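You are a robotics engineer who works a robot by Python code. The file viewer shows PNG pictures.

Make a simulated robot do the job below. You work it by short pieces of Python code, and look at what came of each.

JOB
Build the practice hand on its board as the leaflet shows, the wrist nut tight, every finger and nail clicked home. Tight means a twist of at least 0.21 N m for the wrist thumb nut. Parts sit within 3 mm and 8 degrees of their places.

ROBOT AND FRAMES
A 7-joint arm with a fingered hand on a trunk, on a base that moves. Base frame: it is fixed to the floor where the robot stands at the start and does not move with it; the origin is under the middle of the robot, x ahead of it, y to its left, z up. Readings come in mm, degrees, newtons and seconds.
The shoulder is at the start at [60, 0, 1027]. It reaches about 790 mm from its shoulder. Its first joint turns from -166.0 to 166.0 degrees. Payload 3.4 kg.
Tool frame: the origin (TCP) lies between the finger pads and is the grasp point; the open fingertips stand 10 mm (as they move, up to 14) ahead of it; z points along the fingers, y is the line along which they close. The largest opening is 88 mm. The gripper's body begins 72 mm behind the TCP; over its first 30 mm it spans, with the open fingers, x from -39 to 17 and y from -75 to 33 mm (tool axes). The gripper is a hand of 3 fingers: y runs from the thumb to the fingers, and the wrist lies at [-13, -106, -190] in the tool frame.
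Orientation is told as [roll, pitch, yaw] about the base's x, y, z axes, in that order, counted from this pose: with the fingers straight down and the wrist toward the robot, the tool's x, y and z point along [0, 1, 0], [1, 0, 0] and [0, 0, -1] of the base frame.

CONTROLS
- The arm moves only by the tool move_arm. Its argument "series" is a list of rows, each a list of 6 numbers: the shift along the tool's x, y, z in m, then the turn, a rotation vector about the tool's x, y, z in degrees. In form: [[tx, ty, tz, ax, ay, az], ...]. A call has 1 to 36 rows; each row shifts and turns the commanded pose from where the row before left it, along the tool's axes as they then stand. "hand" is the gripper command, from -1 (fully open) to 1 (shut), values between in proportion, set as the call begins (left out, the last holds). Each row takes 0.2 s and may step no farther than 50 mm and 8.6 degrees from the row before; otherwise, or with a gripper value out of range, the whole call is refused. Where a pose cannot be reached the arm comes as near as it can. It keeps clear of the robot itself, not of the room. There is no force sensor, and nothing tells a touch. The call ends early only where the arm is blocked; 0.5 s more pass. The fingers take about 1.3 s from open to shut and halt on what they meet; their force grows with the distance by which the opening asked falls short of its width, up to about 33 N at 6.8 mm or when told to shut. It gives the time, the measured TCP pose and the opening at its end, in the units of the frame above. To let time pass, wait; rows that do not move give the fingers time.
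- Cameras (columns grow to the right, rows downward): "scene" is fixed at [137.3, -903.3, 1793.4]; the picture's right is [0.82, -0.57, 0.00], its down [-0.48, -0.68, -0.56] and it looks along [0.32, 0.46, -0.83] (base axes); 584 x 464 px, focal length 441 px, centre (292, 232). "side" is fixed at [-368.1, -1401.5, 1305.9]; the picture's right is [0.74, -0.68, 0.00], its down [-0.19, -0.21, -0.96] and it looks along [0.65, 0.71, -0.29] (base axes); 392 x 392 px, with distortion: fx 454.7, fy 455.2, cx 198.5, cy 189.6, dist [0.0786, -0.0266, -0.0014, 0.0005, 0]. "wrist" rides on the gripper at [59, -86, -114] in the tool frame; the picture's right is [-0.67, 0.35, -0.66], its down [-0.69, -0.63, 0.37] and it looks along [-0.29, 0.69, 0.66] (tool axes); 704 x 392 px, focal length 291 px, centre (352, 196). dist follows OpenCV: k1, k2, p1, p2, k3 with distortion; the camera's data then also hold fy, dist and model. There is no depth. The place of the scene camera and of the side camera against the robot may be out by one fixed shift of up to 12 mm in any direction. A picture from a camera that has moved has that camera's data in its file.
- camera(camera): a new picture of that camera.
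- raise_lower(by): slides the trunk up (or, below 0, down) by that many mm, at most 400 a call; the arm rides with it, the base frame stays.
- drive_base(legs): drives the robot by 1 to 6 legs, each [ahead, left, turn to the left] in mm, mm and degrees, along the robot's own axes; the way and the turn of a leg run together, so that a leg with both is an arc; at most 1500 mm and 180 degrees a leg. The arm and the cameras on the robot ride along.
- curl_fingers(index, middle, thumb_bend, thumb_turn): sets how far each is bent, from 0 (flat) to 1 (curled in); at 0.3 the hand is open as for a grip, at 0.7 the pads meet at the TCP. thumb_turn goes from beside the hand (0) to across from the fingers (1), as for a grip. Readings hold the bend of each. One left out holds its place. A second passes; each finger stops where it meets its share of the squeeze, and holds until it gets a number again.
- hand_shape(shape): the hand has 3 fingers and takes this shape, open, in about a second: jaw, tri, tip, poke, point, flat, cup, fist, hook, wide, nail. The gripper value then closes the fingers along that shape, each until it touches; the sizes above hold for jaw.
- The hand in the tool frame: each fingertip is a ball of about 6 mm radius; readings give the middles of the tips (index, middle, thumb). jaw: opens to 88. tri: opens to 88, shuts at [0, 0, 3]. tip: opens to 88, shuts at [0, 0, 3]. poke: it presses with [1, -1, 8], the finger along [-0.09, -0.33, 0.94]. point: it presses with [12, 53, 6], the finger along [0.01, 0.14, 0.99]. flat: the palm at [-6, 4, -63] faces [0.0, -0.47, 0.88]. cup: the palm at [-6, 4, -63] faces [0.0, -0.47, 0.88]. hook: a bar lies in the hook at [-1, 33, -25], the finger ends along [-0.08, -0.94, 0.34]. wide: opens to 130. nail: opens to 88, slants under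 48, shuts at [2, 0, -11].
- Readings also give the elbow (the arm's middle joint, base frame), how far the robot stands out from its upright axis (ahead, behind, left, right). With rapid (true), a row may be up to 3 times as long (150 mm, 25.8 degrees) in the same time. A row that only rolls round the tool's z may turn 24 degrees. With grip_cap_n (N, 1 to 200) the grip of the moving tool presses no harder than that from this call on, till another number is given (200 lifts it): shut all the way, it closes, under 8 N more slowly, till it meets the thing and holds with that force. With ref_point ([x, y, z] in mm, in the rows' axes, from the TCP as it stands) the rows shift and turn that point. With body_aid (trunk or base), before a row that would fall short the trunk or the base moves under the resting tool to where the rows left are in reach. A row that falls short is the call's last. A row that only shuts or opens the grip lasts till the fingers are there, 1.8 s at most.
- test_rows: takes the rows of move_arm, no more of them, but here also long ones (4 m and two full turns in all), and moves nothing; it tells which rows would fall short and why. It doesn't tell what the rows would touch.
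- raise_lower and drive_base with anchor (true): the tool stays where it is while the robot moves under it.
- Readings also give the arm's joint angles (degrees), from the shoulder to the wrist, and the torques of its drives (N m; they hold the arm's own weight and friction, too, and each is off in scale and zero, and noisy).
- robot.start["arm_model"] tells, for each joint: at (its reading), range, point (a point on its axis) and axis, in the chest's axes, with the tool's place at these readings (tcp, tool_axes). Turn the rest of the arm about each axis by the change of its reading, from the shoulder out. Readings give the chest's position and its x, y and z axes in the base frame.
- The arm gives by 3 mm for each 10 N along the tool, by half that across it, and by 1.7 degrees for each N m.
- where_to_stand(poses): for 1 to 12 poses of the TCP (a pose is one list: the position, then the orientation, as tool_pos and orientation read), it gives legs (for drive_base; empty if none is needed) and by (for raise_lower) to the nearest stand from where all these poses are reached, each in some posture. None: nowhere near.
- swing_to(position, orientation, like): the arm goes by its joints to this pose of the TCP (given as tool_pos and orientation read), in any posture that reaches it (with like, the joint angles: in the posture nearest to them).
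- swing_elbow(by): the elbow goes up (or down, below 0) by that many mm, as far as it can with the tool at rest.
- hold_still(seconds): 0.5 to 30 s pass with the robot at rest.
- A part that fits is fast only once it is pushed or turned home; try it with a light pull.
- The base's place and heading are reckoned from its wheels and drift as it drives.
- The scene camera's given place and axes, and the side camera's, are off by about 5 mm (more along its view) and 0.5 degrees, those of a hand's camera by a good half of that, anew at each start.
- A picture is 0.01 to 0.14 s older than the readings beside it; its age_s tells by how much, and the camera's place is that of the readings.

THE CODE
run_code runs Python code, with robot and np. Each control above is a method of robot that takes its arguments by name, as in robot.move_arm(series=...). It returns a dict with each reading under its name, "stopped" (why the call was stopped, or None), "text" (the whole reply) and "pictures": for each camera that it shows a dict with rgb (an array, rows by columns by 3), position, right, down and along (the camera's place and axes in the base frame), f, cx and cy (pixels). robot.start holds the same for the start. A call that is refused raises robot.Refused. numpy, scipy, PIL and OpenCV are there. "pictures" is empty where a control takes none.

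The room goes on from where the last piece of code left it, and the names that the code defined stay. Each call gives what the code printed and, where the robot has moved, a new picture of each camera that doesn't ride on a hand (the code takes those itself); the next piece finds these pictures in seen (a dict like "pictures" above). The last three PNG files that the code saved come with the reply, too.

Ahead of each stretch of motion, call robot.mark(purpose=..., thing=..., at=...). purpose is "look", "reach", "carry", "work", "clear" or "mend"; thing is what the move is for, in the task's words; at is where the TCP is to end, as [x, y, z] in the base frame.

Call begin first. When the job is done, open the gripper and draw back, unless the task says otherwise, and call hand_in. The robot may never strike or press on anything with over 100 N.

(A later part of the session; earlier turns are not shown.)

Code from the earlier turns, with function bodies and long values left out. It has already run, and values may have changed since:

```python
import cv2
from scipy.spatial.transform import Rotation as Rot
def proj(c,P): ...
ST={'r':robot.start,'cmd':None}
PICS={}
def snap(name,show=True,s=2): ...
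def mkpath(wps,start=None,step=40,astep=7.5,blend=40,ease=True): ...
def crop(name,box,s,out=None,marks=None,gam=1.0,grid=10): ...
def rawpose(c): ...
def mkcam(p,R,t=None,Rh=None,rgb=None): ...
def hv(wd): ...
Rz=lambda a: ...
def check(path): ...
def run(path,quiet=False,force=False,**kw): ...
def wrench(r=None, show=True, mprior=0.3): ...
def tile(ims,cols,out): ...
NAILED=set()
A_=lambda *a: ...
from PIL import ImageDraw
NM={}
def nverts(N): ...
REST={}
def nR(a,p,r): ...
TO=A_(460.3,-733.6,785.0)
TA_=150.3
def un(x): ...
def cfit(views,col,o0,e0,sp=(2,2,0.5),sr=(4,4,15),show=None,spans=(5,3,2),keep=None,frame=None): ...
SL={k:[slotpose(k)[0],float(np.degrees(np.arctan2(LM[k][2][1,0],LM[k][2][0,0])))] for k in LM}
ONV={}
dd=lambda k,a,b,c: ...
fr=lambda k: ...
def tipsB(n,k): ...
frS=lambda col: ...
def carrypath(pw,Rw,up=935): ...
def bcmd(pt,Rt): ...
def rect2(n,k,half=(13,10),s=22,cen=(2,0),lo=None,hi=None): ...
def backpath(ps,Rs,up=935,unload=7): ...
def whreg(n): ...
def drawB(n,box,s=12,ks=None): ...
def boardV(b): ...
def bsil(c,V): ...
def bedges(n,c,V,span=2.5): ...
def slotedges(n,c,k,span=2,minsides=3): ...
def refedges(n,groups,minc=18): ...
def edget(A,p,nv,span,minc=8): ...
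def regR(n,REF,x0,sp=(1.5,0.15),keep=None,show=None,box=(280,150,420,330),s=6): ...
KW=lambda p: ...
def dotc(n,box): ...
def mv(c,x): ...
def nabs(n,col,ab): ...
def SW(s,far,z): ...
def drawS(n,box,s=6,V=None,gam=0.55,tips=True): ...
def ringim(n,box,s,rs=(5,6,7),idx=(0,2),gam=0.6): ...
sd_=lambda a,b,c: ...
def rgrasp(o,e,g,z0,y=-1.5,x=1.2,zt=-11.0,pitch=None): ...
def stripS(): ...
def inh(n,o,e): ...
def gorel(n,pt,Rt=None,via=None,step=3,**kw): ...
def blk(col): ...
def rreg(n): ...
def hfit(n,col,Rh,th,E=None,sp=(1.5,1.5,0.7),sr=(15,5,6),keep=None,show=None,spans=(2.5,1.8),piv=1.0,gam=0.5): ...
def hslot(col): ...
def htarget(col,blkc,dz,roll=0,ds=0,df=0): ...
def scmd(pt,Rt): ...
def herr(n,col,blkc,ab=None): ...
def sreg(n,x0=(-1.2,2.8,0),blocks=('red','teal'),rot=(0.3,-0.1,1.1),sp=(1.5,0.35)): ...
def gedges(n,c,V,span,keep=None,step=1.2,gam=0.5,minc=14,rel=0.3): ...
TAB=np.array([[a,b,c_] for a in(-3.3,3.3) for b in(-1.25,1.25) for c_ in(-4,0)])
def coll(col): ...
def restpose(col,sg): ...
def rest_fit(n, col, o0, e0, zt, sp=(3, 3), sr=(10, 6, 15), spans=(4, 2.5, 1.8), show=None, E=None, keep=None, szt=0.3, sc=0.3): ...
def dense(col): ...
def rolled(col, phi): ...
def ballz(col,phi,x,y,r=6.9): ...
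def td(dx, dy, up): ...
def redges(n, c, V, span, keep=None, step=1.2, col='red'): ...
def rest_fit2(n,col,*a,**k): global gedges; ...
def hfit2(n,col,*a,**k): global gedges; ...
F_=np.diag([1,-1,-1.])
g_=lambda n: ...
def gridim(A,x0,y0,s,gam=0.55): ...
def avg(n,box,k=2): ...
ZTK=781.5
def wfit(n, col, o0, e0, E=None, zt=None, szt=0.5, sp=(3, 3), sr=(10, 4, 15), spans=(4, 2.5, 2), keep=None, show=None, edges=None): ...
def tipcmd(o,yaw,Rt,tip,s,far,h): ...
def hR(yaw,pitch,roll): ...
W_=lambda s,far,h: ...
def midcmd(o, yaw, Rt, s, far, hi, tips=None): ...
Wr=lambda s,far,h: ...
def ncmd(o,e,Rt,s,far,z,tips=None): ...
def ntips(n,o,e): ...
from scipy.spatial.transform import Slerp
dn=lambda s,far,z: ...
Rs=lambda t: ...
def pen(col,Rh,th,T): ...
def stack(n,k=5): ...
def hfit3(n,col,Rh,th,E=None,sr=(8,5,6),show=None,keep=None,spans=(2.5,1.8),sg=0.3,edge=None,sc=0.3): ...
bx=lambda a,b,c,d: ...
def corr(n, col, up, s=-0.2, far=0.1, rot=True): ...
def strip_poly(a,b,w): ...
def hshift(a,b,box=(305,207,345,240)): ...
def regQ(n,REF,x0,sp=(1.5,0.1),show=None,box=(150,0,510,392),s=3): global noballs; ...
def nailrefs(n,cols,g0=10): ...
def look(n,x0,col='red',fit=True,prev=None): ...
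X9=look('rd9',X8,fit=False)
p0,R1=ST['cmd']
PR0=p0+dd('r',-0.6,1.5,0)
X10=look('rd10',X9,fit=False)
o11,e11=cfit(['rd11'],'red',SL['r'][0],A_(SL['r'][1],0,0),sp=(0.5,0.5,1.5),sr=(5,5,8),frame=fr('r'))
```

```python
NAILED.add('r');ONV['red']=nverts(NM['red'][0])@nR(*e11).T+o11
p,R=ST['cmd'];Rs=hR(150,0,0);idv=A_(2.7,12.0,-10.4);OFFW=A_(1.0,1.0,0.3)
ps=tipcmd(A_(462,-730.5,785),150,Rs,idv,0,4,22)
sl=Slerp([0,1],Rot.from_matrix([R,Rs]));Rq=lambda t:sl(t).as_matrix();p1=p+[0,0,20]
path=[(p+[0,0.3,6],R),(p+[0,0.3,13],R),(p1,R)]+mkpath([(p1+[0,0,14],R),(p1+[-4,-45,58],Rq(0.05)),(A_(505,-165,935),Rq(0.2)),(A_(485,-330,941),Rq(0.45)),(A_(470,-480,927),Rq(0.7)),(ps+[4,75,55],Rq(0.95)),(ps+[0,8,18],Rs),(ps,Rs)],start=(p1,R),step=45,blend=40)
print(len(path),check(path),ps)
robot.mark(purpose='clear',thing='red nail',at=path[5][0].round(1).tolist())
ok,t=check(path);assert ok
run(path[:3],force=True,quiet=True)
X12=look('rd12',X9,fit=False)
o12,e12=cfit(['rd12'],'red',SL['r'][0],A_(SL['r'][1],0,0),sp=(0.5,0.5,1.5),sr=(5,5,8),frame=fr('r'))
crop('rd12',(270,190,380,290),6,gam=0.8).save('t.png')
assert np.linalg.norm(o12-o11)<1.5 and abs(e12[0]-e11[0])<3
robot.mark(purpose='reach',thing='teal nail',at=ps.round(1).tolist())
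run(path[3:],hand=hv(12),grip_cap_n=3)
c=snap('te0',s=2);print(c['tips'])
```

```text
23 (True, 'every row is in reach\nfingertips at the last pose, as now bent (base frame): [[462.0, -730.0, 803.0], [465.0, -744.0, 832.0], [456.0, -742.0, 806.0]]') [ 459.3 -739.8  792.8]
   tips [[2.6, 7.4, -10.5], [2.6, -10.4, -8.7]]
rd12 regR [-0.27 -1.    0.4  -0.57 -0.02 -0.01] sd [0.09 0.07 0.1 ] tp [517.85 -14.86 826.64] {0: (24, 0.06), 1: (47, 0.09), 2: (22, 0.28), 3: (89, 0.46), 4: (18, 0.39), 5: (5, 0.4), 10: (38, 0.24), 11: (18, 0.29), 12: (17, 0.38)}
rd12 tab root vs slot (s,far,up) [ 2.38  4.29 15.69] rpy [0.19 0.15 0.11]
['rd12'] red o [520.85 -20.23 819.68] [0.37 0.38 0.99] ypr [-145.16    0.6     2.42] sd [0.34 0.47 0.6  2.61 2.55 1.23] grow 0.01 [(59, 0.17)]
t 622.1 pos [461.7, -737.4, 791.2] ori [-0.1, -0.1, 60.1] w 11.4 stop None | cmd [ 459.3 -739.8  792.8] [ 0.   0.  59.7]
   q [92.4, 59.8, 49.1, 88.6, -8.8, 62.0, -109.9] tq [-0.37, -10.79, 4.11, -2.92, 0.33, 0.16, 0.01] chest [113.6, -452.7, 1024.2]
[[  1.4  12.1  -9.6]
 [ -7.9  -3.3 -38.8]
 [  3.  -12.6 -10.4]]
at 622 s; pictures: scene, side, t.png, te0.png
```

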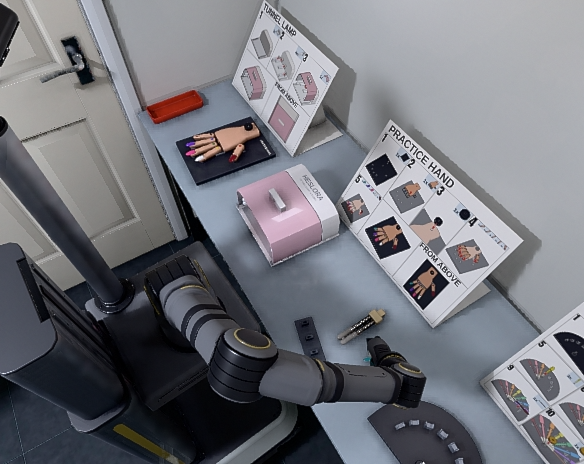

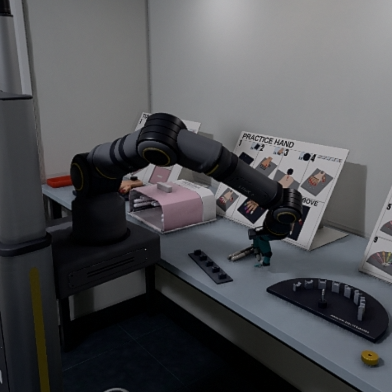

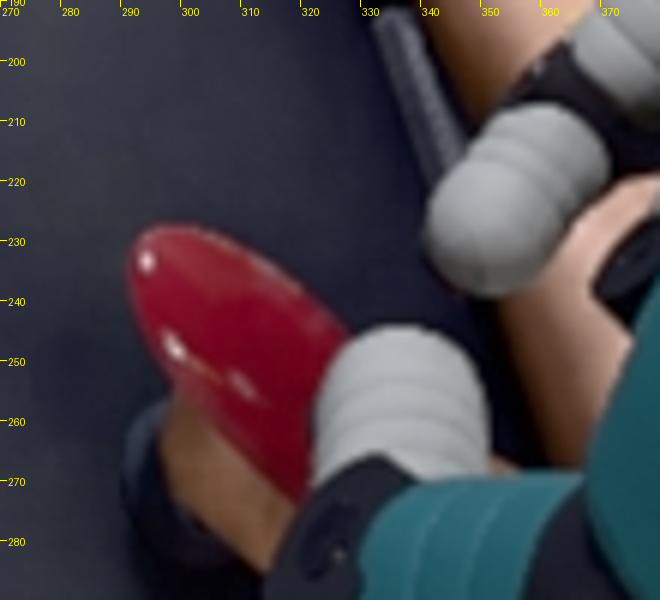

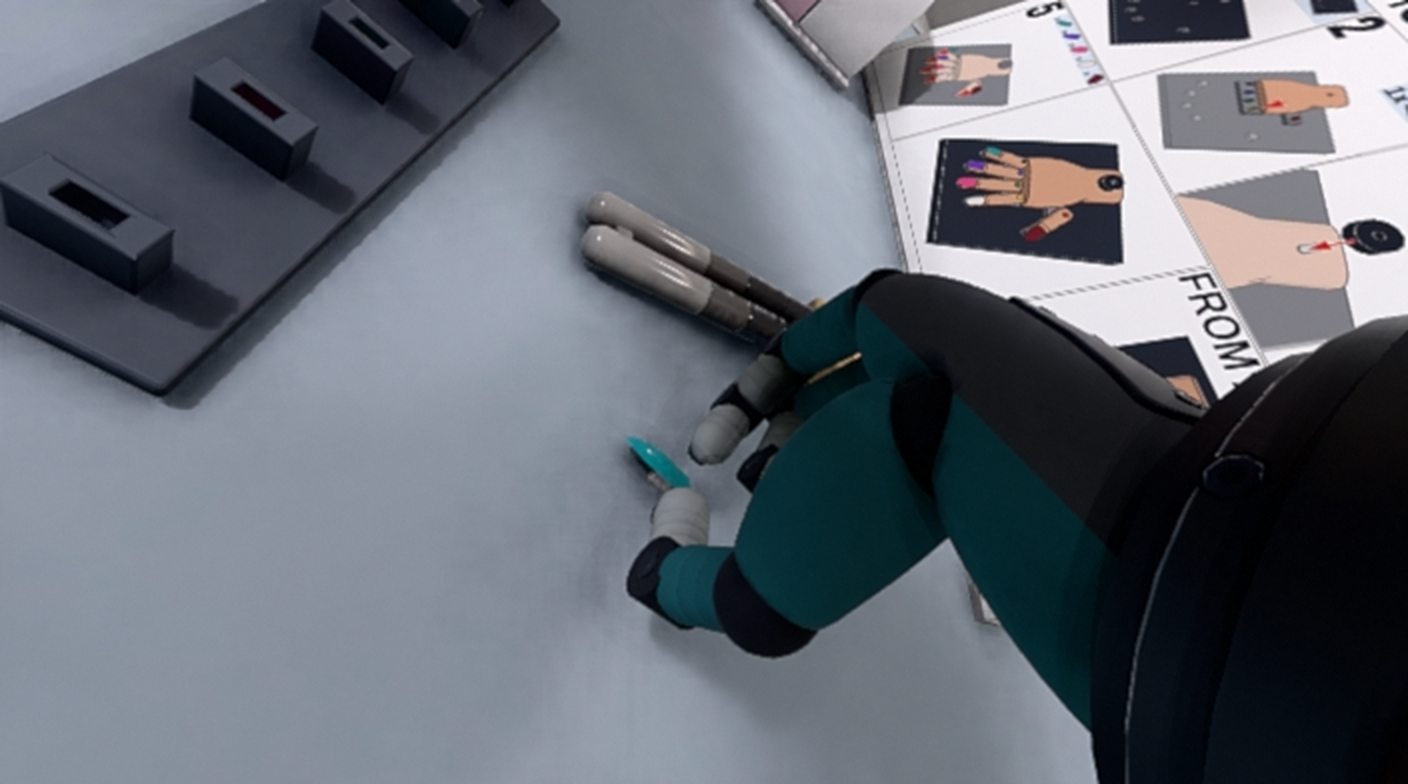

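```python
stack('te0',4)
def tdraw(n,o,e,col='teal',s=16,pad=12,gam=0.7):
    p,R=rawpose(PICS[n]);c=mkcam(p,R,rgb=PICS[n]['rgb']);Rn=nR(*e);V=nverts(NM[col][0])@Rn.T+o;UV=proj(c,V.reshape(-1,3));Tb=proj(c,TAB@Rn.T+o)
    lo=np.floor(np.r_[UV,Tb].min(0)).astype(int)-pad;hi=np.ceil(np.r_[UV,Tb].max(0)).astype(int)+pad
    im=gridim(PICS[n]['rgb'][lo[1]:hi[1],lo[0]:hi[0]].astype(float),lo[0],lo[1],s,gam);d=ImageDraw.Draw(im);f=lambda u:tuple((u-lo)*s)
    h=cv2.convexHull(UV.astype(np.float32))[:,0];d.line([f(u) for u in list(h)+[h[0]]],fill=(255,0,0))
    for i in range(8):
        for j in range(i):
            if (TAB[i]!=TAB[j]).sum()==1: d.line([f(Tb[i]),f(Tb[j])],fill=(255,255,0))
    return im
ot0,et0=wfit('te0','teal',A_(462,-730.5,785),(150,2,43),show='fit.png',spans=(5,3,2))
tdraw('te0',ot0,et0).save('t.png')
```

```text
te0 N 59 rms 0.69 o [ 464.53 -731.22  785.18] ypr [146.44  -0.27  46.81] table 781.30 | in hand [1.41 6.6  5.84] [46.95 -0.32 -3.81]
    tips (s,far,height) [[0.4, 5.5, 19.3], [0.4, -19.3, 20.1]] raw-cmd [ 3.16  2.11 -1.8 ]
at 622 s; pictures: fit.png, t.png
```

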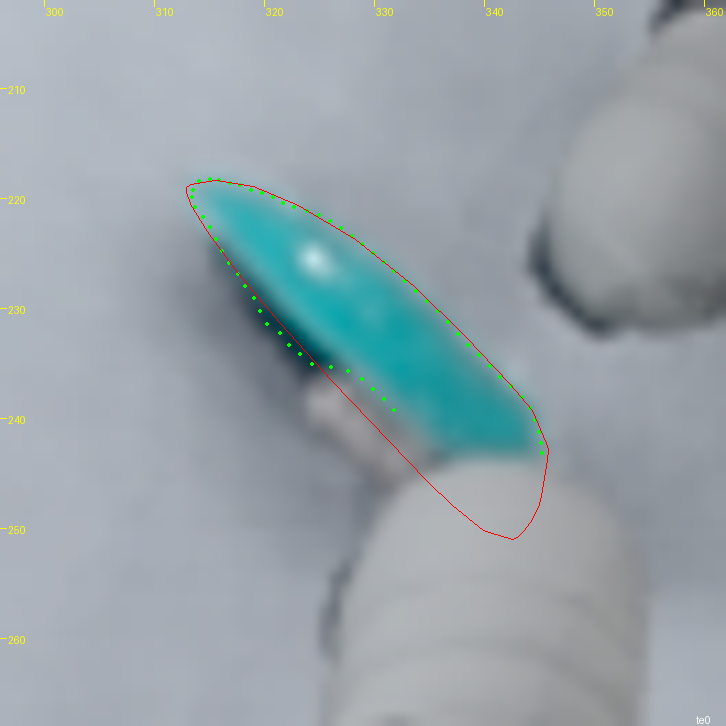

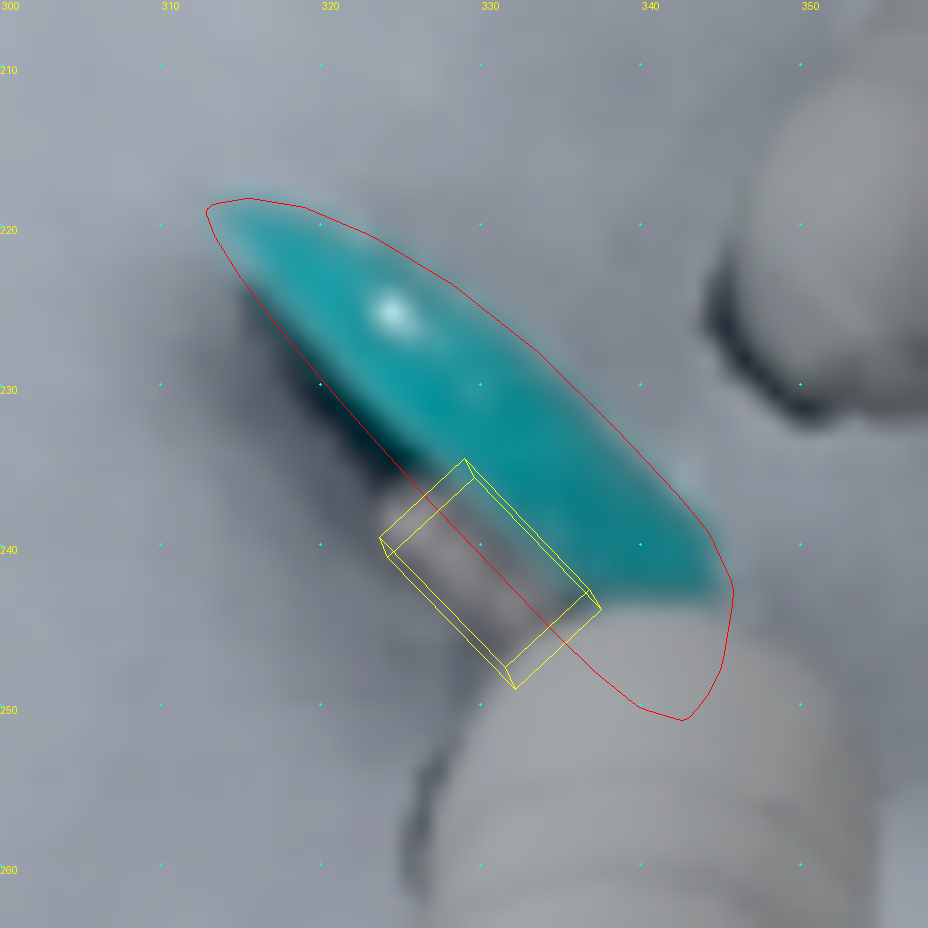

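```python
Rt=hR(146.5,0,0);idv=A_(2.2,12.2,-10.0);OFFW=A_(2.2,1.8,-0.3)
oT=ot0+Rz(146.5)@[-0.3,-0.4,0]
Wt=lambda s,far,h:tipcmd(oT,146.5,Rt,idv,s,far,h)
robot.mark(purpose='mend',thing='teal nail',at=Wt(0.5,-2,14).round(1).tolist())
run([(Wt(0.5,4.5,18.5),Rt),(Wt(0.5,4.3,16),Rt),(Wt(0.5,4.3,14.3),Rt)]);wrench()
def tl(n,o,e,**k):
    c=snap(n,show=False);stack(n,2);print('   tips',c['tips'][[0,2]].tolist());o,e=wfit(n,'teal',o,e,**k);tdraw(n,o,e).save('t.png');return o,e
ot1,et1=tl('te1',ot0,et0)
```

```text
t 622.9 pos [463.3, -738.6, 785.8] ori [-0.2, -0.1, 56.4] w 11.4 stop None | cmd [ 459.8 -740.4  786.1] [ 0.   0.  56.2]
   q [93.1, 59.7, 48.6, 90.0, -7.8, 59.1, -108.4] tq [-0.5, -9.92, 3.88, -3.27, 0.28, 0.15, -0.05] chest [113.6, -452.7, 1024.2]
   F [ 0.3 -0.1 -0.7] Mz 0.04 +- 0.06 resid [-0.11  0.45 -0.09 -0.07 -0.04 -0.04 -0.04]
   tips [[1.4, 12.1, -9.6], [3.0, -12.6, -10.4]]
te1 N 65 rms 0.73 o [ 464.01 -730.61  784.37] ypr [162.79 -10.8   46.81] table 780.23 | in hand [3.22 7.29 1.53] [47.37 -7.59  8.39]
    tips (s,far,height) [[-3.1, 4.1, 15.3], [5.4, -19.2, 16.0]] raw-cmd [ 2.87  1.89 -0.19]
at 623 s; pictures: scene, side, t.png
```

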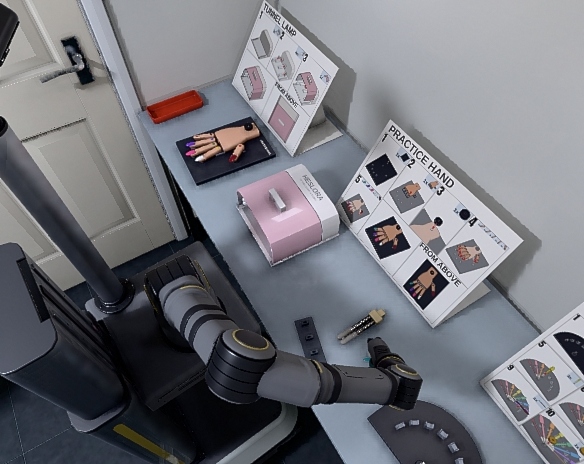

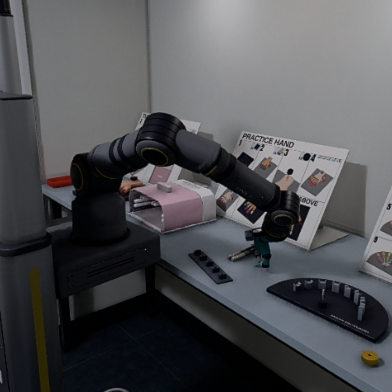

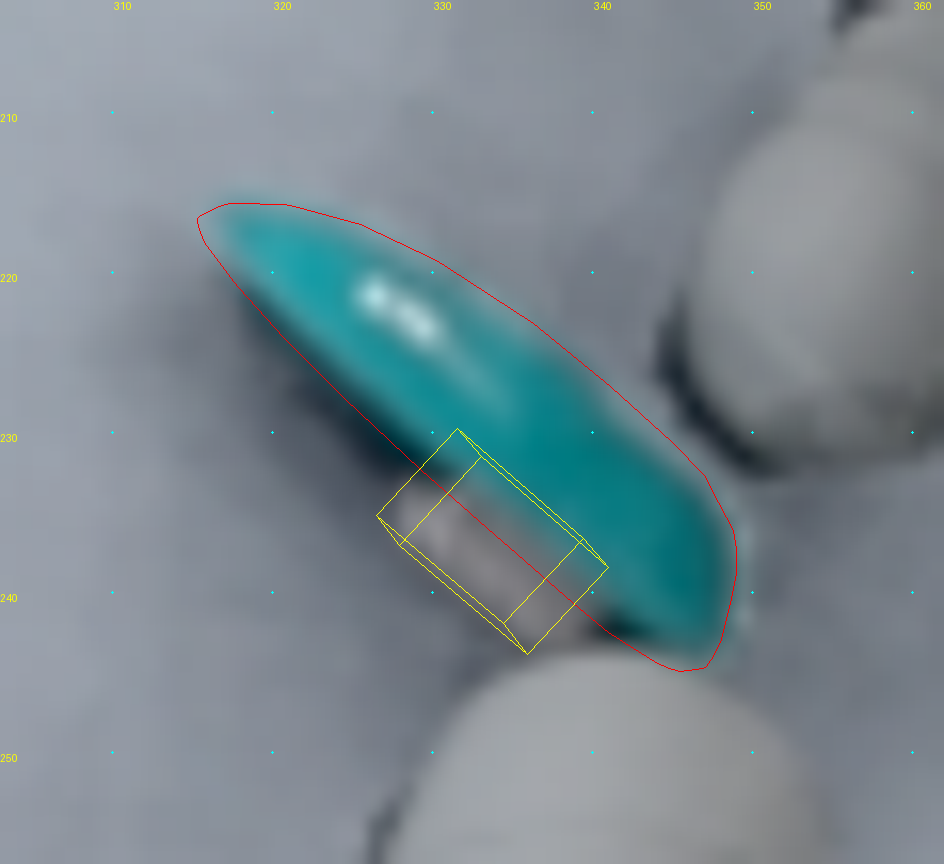

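```python
for sr in [(8,1,8),(8,2,15)]:
    ot1,et1=wfit('te1','teal',ot0,A_(148,0,46),sr=sr,szt=0.2,show='fit.png')
tdraw('te1',ot1,et1).save('t.png')
def sect(th,col='teal'):
    V=nverts(NM[col][0]);k=int(np.argmin(np.abs(NM[col][0]['s']-0.5)));P=V[k];R=nR(0,0,th);Q=P@R.T;T=TAB@R.T;z0=T[:,2].min();piv=T[np.argmin(T[:,2])]
    Q=Q-[0,0,z0];i=np.argmax(Q[:,2]);return 'lean %d origin h %.1f pivot f %.1f top f %.1f h %.1f  low rim h %.1f'%(th,-z0,-piv[1],-Q[i,1],Q[i,2],Q[:,2].min())
for th in (50,45,40,30,20,10,0): print(sect(th))
```

```text
te1 N 67 rms 0.84 o [ 463.71 -730.95  784.74] ypr [150.33  -1.08  50.85] table 781.24 | in hand [3.28 6.84 1.16] [50.92 -0.89  3.01]
    tips (s,far,height) [[-2.2, 5.1, 14.3], [1.1, -19.4, 15.0]] raw-cmd [ 2.87  1.89 -0.19]
te1 N 65 rms 0.78 o [ 463.48 -730.87  785.04] ypr [158.27  -6.57  50.78] table 781.30 | in hand [3.52 6.78 0.86] [51.03 -4.36  6.69]
    tips (s,far,height) [[-3.1, 4.8, 14.2], [3.5, -19.1, 15.0]] raw-cmd [ 2.87  1.89 -0.19]
lean 50 origin h 3.5 pivot f -2.3 top f -0.8 h 8.4  low rim h -1.0
lean 45 origin h 3.7 pivot f -1.9 top f -1.2 h 8.5  low rim h -0.6
lean 40 origin h 3.9 pivot f -1.6 top f -0.3 h 8.5  low rim h -0.1
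lean 30 origin h 4.1 pivot f -0.9 top f 0.2 h 8.6  low rim h 0.8
lean 20 origin h 4.2 pivot f -0.2 top f -0.6 h 8.7  low rim h 1.6
lean 10 origin h 4.2 pivot f 0.5 top f -0.2 h 8.7  low rim h 2.2
lean 0 origin h 4.0 pivot f 1.2 top f -0.0 h 8.6  low rim h 2.3
at 623 s; pictures: fit.png, t.png
```

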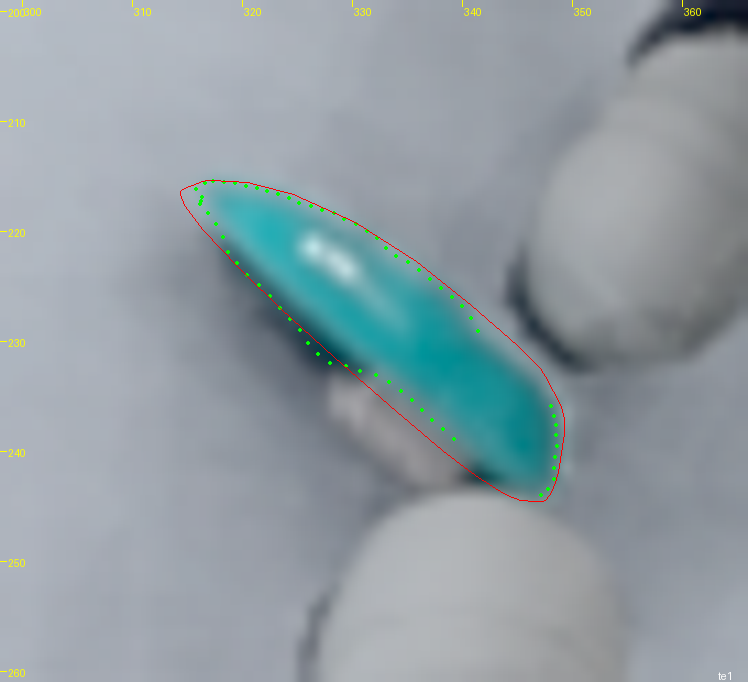

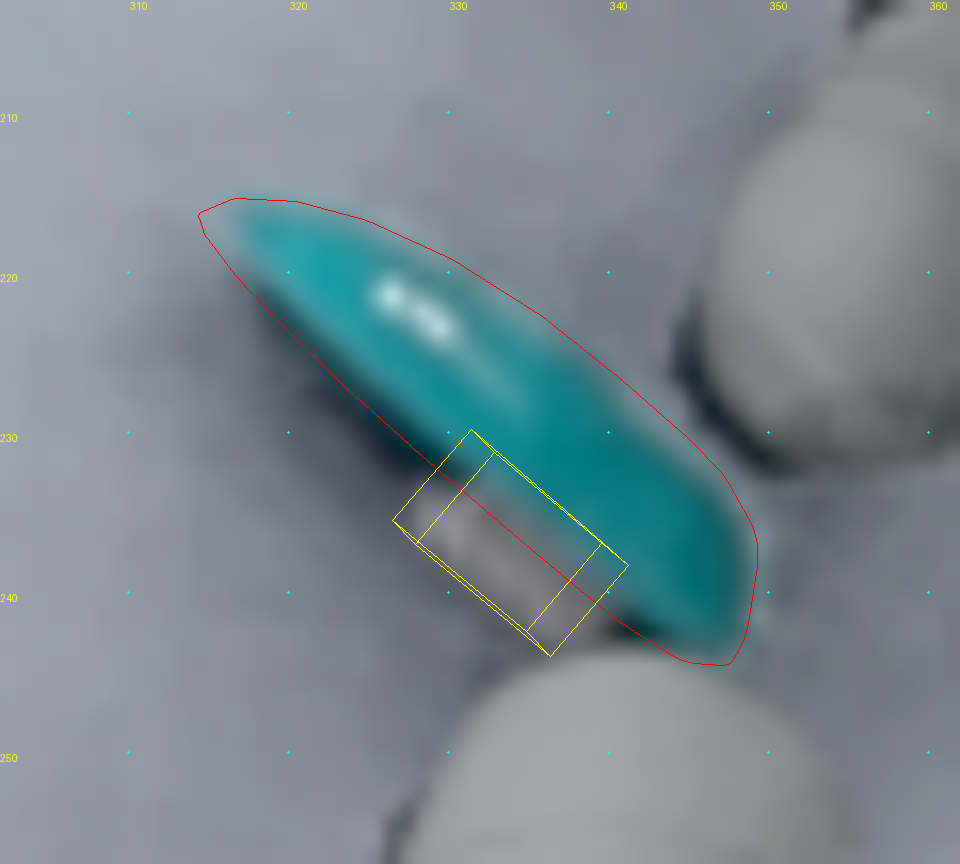

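```python
ot1,et1=wfit('te1','teal',ot0,A_(148,0,46),sr=(8,1,8),szt=0.2)
tm=lambda s,far,up:Rz(149)@[s,-far,up]
p0,Rt=ST['cmd']
run([(p0+tm(2,0,0),Rt),(p0+tm(2.2,-0.3,-0.9),Rt),(p0+tm(2.2,-1.5,-0.9),Rt),(p0+tm(2.2,-2.8,-0.8),Rt)]);wrench()
ot2,et2=tl('te2',ot1,A_(149,0,40),sr=(6,1,20),szt=0.2)
```

```text
te1 N 67 rms 0.84 o [ 463.71 -730.95  784.74] ypr [150.33  -1.08  50.85] table 781.24 | in hand [3.28 6.84 1.16] [50.92 -0.89  3.01]
    tips (s,far,height) [[-2.2, 5.1, 14.3], [1.1, -19.4, 15.0]] raw-cmd [ 2.87  1.89 -0.19]
t 624.1 pos [458.3, -739.7, 785.8] ori [-0.1, 0.0, 56.6] w 11.4 stop None | cmd [ 456.5 -741.6  785.3] [ 0.   0.  56.2]
   q [93.6, 59.6, 48.6, 90.1, -7.9, 59.4, -108.8] tq [-0.73, -9.84, 3.9, -3.36, 0.3, 0.29, 0.0] chest [113.6, -452.7, 1024.2]
   F [ 0.1  0.3 -0.3] Mz 0.03 +- 0.06 resid [-0.34  0.52 -0.07 -0.16 -0.02  0.1   0.01]
   tips [[1.4, 12.1, -9.6], [3.0, -12.6, -10.4]]
te2 N 62 rms 0.73 o [ 463.59 -730.    785.06] ypr [153.76  -0.83  47.59] table 781.35 | in hand [ 1.01 10.97  0.55] [47.6  -0.64  6.58]
    tips (s,far,height) [[0.3, 1.2, 13.9], [4.9, -23.1, 14.7]] raw-cmd [1.92 1.91 0.31]
at 624 s; pictures: scene, side, t.png
```

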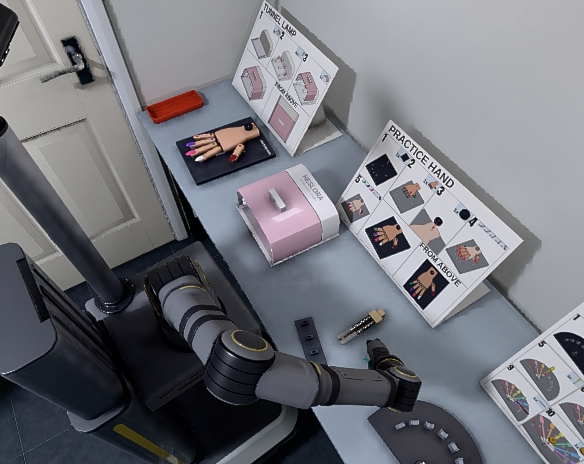

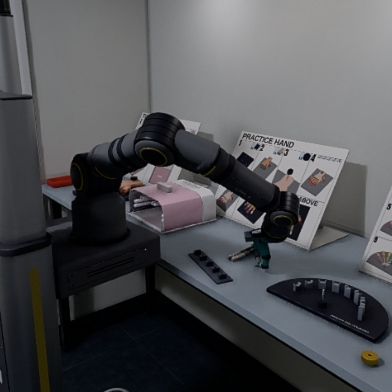

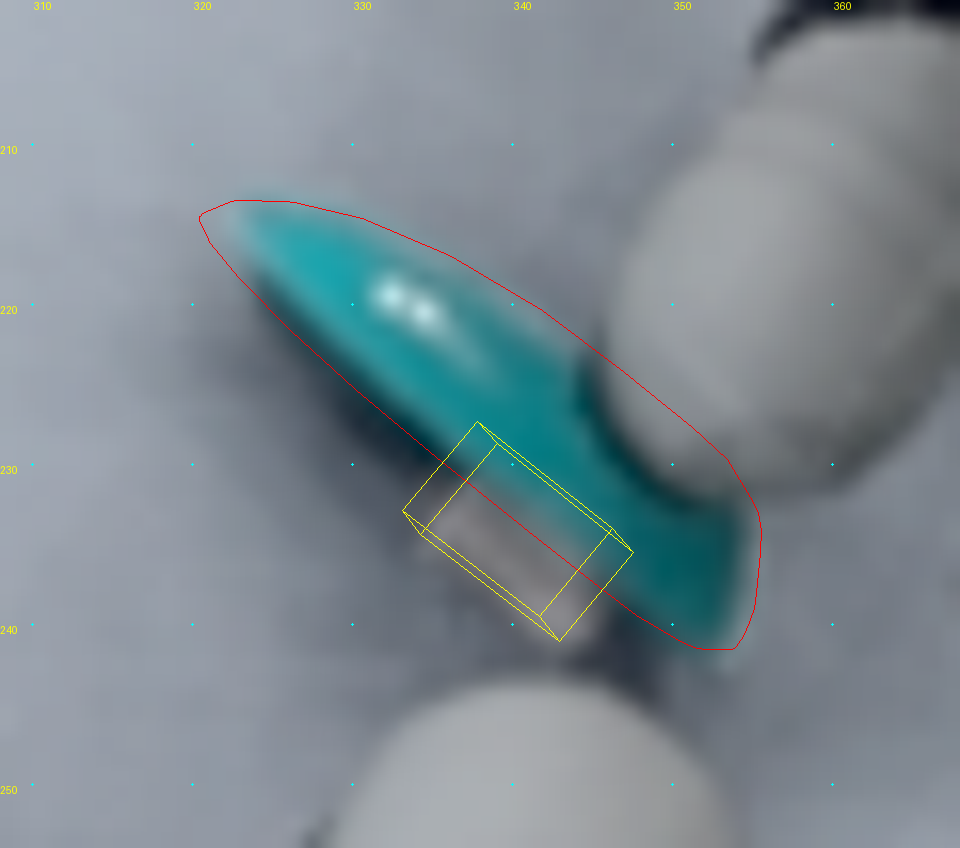

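```python
p0,Rt=ST['cmd']
run([(p0+tm(0,1.8,-0.2),Rt),(p0+tm(0,2.0,-1.3),Rt),(p0+tm(0,1.0,-1.3),Rt),(p0+tm(0,-0.2,-1.3),Rt)]);wrench()
ot3,et3=tl('te3',ot2,A_(151,0,40),sr=(6,1,20),szt=0.2)
```

```text
t 625.1 pos [457.9, -740.1, 785.1] ori [-0.1, 0.0, 56.6] w 11.4 stop None | cmd [ 456.4 -741.8  784. ] [ 0.   0.  56.2]
   q [93.6, 59.7, 48.5, 90.2, -7.9, 59.1, -108.9] tq [0.14, -10.75, 4.19, -3.42, 0.34, 0.29, -0.07] chest [113.6, -452.7, 1024.2]
   F [-0.7 -0.5  1.6] Mz 0.06 +- 0.06 resid [ 0.53 -0.41  0.22 -0.23  0.03  0.1  -0.06]
   tips [[1.4, 12.1, -9.6], [3.0, -12.6, -10.4]]
te3 N 61 rms 0.78 o [ 464.24 -729.94  785.14] ypr [154.26  -0.91  45.49] table 781.38 | in hand [ 0.27 11.4  -0.24] [45.55 -0.77  7.06]
    tips (s,far,height) [[1.1, 0.8, 13.1], [6.0, -23.4, 13.9]] raw-cmd [1.81 2.2  0.89]
at 625 s; pictures: scene, side, t.png
```

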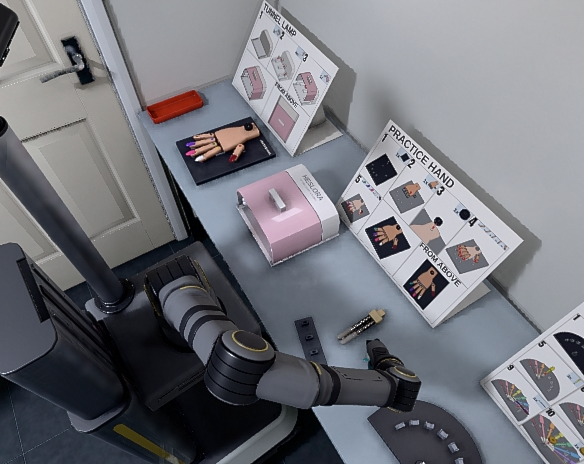

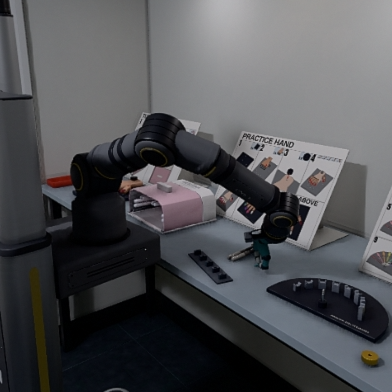

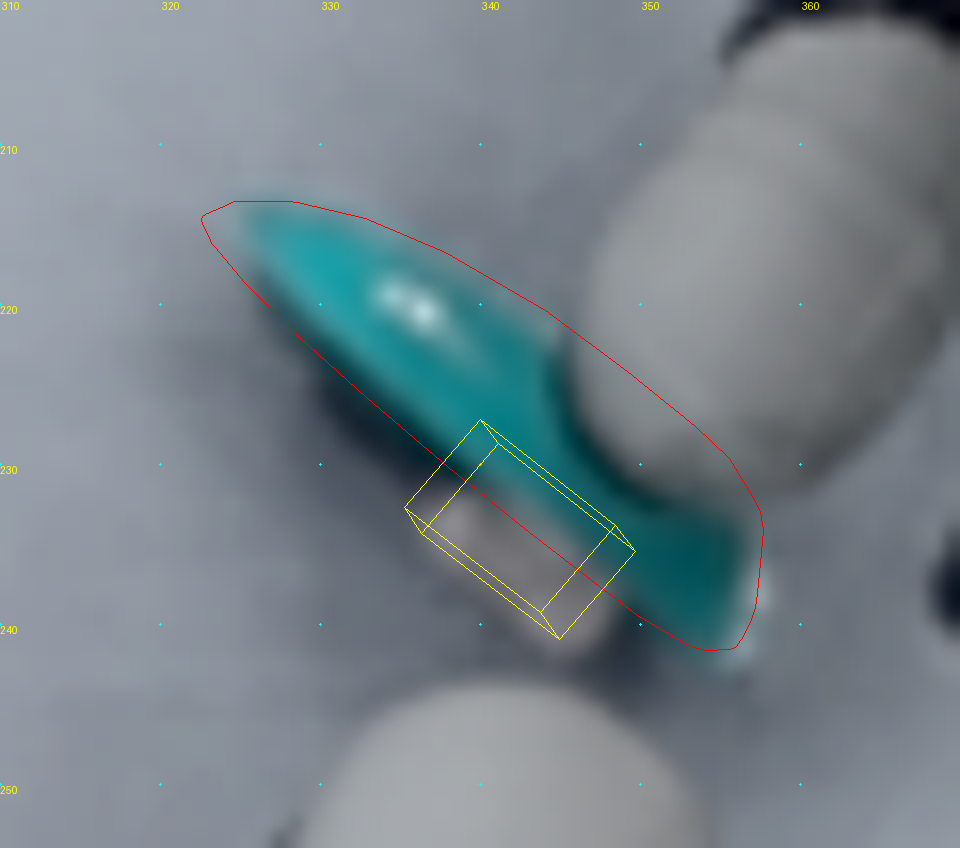

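```python
for k in [k for k in PICS if k.startswith('tl') or k.startswith('te')]:
    c=PICS[k];p,R=rawpose(c);T=c['tips'][[0,2]]@R.T+p
    print(k,'w',c['width'],'idx h %.1f th h %.1f'%(T[0,2]-ZTK,T[1,2]-ZTK),p.round(1),c['tp'][2],Rot.from_matrix(R@F_.T).as_euler('ZYX',degrees=True).round(1),c['tips'][[0,2]].tolist())
ks=[k for k in PICS if k.startswith('tl')][-9:]
tile([crop(k,(300,195,380,280),5,gam=0.8) for k in ks],4,'t.png');print(ks)
```

```text
tl0 w 11.0 idx h 52.8 th h 58.4 [ 391.6 -644.5  834.7] 835.1 [162.3   0.2   0.9] [[6.1, 3.0, 0.3], [0.3, 6.9, -5.3]]
tl1 w 48.6 idx h 49.9 th h 51.5 [ 391.7 -644.6  834.7] 835.1 [162.2   0.2   0.9] [[4.5, 29.7, 2.8], [-0.2, -31.3, 2.2]]
tl2 w 22.9 idx h 22.3 th h 24.3 [ 362.1 -640.4  808. ] 807.5 [161.6  -0.3  -0.3] [[4.6, 17.4, 4.3], [-0.1, -16.6, 2.1]]
tl3 w 22.8 idx h 15.6 th h 17.6 [ 364.  -641.6  801.3] 800.9 [161.6  -0.3  -0.3] [[4.6, 17.4, 4.3], [-0.1, -16.6, 2.1]]
tl4 w 4.3 idx h 16.0 th h 16.2 [ 363.8 -641.7  801. ] 800.6 [161.7  -0.3  -0.4] [[4.7, 6.9, 3.6], [0.0, -10.0, 3.2]]
tl5 w 3.8 idx h 28.6 th h 31.7 [ 363.3 -641.4  813.5] 813.8 [161.7  -0.3  -0.3] [[5.4, 2.6, 3.5], [1.4, -6.0, 0.3]]
tl6 w 4.1 idx h 9.6 th h 11.8 [ 455.4 -734.8  794.5] 793.0 [161.7  -0.3  -0.4] [[5.4, 2.6, 3.5], [1.2, -7.3, 1.2]]
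tl7 w 4.2 idx h 6.2 th h 7.1 [ 453.9 -733.6  790.3] 790.2 [161.1   9.9  -2.2] [[4.5, 3.4, 2.0], [1.2, -7.3, 1.2]]
tl8 w 16.2 idx h 7.2 th h 10.4 [ 454.  -734.8  790. ] 789.2 [161.1   9.8  -2.1] [[4.6, 7.7, 0.8], [0.6, -1.6, -2.1]]
tl9 w 17.2 idx h 32.7 th h 34.1 [ 477.2 -744.6  818.4] 818.0 [161.2   9.7  -2.2] [[4.5, 14.6, 4.0], [-0.1, -15.7, 2.2]]
tl10 w 21.5 idx h 21.6 th h 22.9 [ 449.4 -748.3  806.3] 806.2 [152.6   0.   -0.2] [[4.7, 16.8, 3.3], [-0.1, -17.7, 1.9]]
tl11 w 21.5 idx h 14.2 th h 15.5 [ 451.9 -747.1  798.9] 798.2 [152.6   0.1  -0.2] [[4.7, 16.8, 3.3], [-0.1, -17.7, 1.9]]
tl12 w 22.2 idx h 11.8 th h 14.1 [ 451.4 -747.6  797.6] 797.4 [152.6   0.   -0.3] [[5.6, 18.2, 4.4], [-0.1, -17.7, 1.9]]
tl13 w 22.1 idx h 12.6 th h 14.4 [ 453.9 -745.2  797.9] 798.5 [152.6   0.1  -0.2] [[3.3, 16.8, 3.9], [-0.1, -17.7, 1.9]]
tl14 w 22.2 idx h 11.2 th h 13.6 [ 454.  -741.2  797. ] 797.2 [152.6   0.1  -0.2] [[5.1, 17.4, 4.4], [-0.1, -17.7, 1.9]]
tl15 w 22.2 idx h 35.5 th h 37.9 [ 455.3 -739.6  821.3] 821.5 [152.6   0.1  -0.1] [[5.1, 17.4, 4.4], [-0.1, -17.7, 1.9]]
te0 w 11.4 idx h 19.1 th h 19.9 [ 462.4 -737.7  791. ] 791.2 [150.1   0.1  -0.1] [[1.4, 12.1, -9.6], [3.0, -12.6, -10.4]]
te1 w 11.4 idx h 14.0 th h 14.8 [ 462.7 -738.5  785.9] 785.8 [146.5   0.2  -0.1] [[1.4, 12.1, -9.6], [3.0, -12.6, -10.4]]
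te2 w 11.4 idx h 13.7 th h 14.5 [ 458.4 -739.7  785.6] 785.8 [146.6   0.1  -0. ] [[1.4, 12.1, -9.6], [3.0, -12.6, -10.4]]
te3 w 11.4 idx h 13.0 th h 13.8 [ 458.2 -739.6  784.9] 785.1 [146.6   0.1  -0.1] [[1.4, 12.1, -9.6], [3.0, -12.6, -10.4]]
['tl7', 'tl8', 'tl9', 'tl10', 'tl11', 'tl12', 'tl13', 'tl14', 'tl15']
at 625 s; pictures: t.png
```

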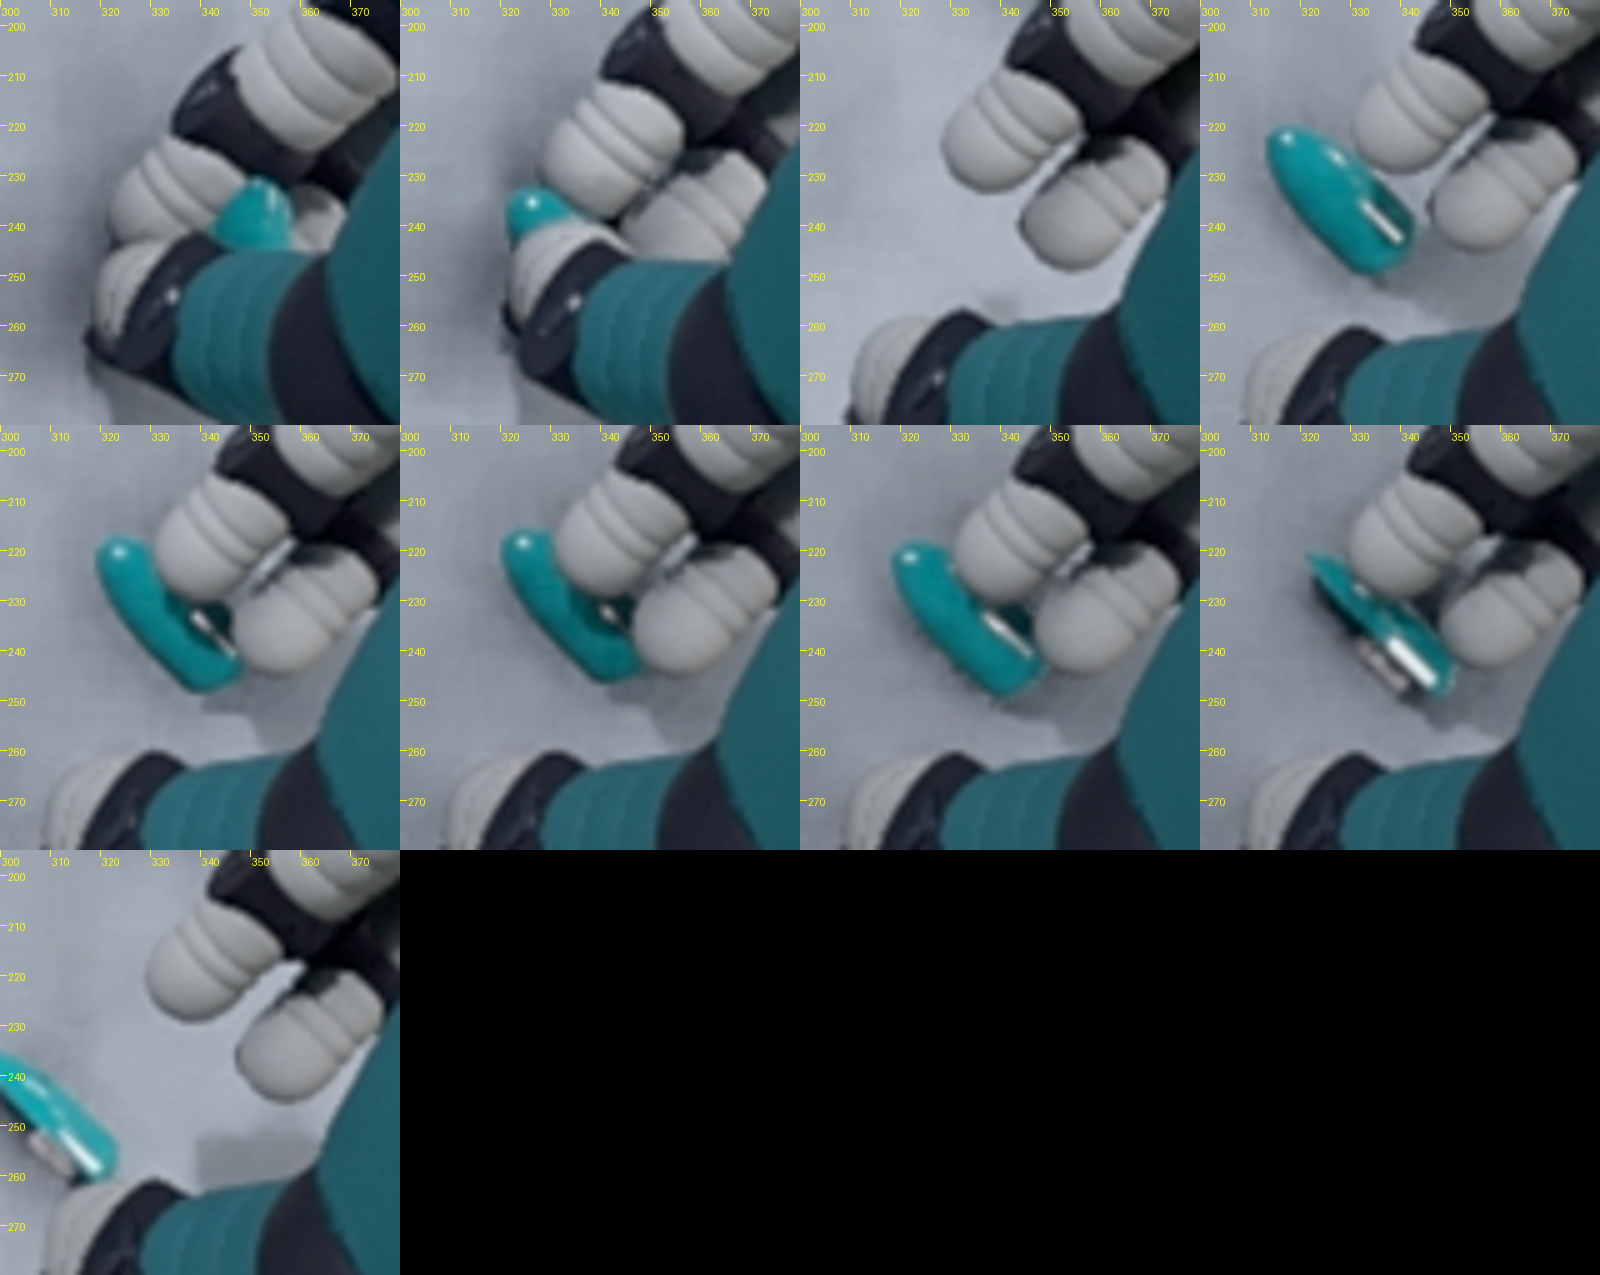

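```python
p0,Rt=ST['cmd']
run([(p0+tm(-0.5,2.5,0),Rt),(p0+tm(-0.5,2.8,-0.9),Rt),(p0+tm(-0.5,2.0,-0.9),Rt),(p0+tm(-0.5,1.0,-0.9),Rt)]);wrench()
ot4,et4=tl('te4',ot3,A_(151,0,40),sr=(6,1,20),szt=0.2)
```

```text
t 626.3 pos [458.1, -740.9, 783.9] ori [-0.2, -0.1, 56.5] w 11.8 stop None | cmd [ 457.3 -741.2  783.1] [ 0.   0.  56.2]
   q [93.5, 59.9, 48.3, 90.0, -7.9, 59.1, -108.9] tq [-0.02, -9.47, 3.54, -3.17, 0.15, 0.21, -0.07] chest [113.5, -452.6, 1024.3]
   F [-0.5 -0.2 -1.4] Mz 0.05 +- 0.06 resid [ 0.37  0.92 -0.41  0.01 -0.16  0.02 -0.06]
   tips [[2.0, 11.6, -10.1], [3.0, -12.6, -10.4]]
te4 N 65 rms 0.45 o [ 463.26 -731.55  784.43] ypr [152.66  -0.59  24.71] table 781.45 | in hand [ 0.48 10.18 -0.81] [24.82 -0.69  5.88]
    tips (s,far,height) [[1.4, 1.6, 12.3], [5.0, -22.4, 12.5]] raw-cmd [0.74 0.89 0.5 ]
at 626 s; pictures: scene, side, t.png
```

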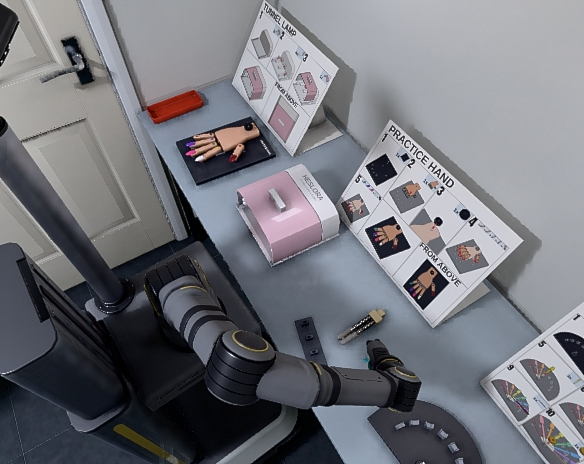

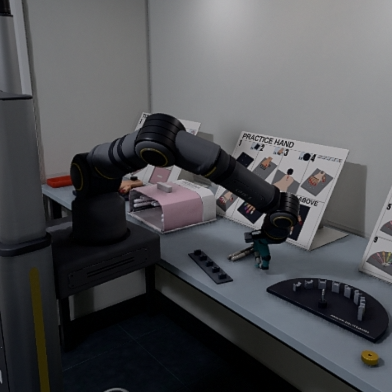

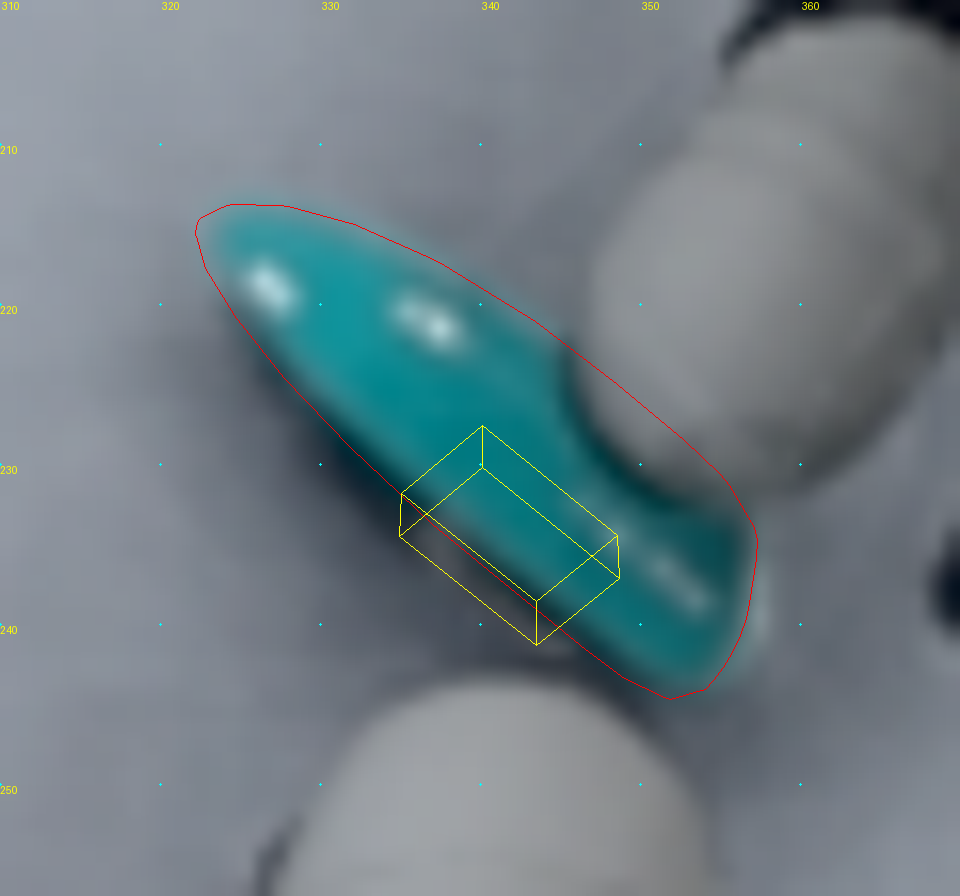

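```python
p0,Rt=ST['cmd']
run([(p0+tm(0,-0.8,0),Rt),(p0+tm(0,-1.6,0),Rt)]);wrench()
ot5,et5=tl('te5',ot4+[0,0,1],A_(151,0,12),sr=(6,1,20),szt=0.2)
```

```text
t 626.9 pos [457.3, -740.5, 784.2] ori [0.0, 0.0, 56.6] w 11.9 stop None | cmd [ 456.5 -742.6  783.1] [ 0.   0.  56.2]
   q [93.6, 59.9, 48.3, 89.9, -7.9, 59.3, -109.0] tq [-0.06, -9.9, 3.51, -3.14, 0.11, 0.22, -0.04] chest [113.5, -452.6, 1024.2]
   F [-0.6 -0.3 -1.1] Mz 0.03 +- 0.06 resid [ 0.33  0.49 -0.44  0.05 -0.2   0.02 -0.03]
   tips [[2.0, 11.6, -10.1], [3.0, -12.6, -10.4]]
te5 N 64 rms 0.37 o [ 464.17 -731.39  784.3 ] ypr [152.43  -0.33  15.92] table 781.49 | in hand [-0.16 11.49 -0.26] [15.99 -0.33  5.77]
    tips (s,far,height) [[2.1, 0.3, 12.6], [5.6, -23.7, 12.9]] raw-cmd [1.22 1.68 0.92]
at 627 s; pictures: scene, side, t.png
```

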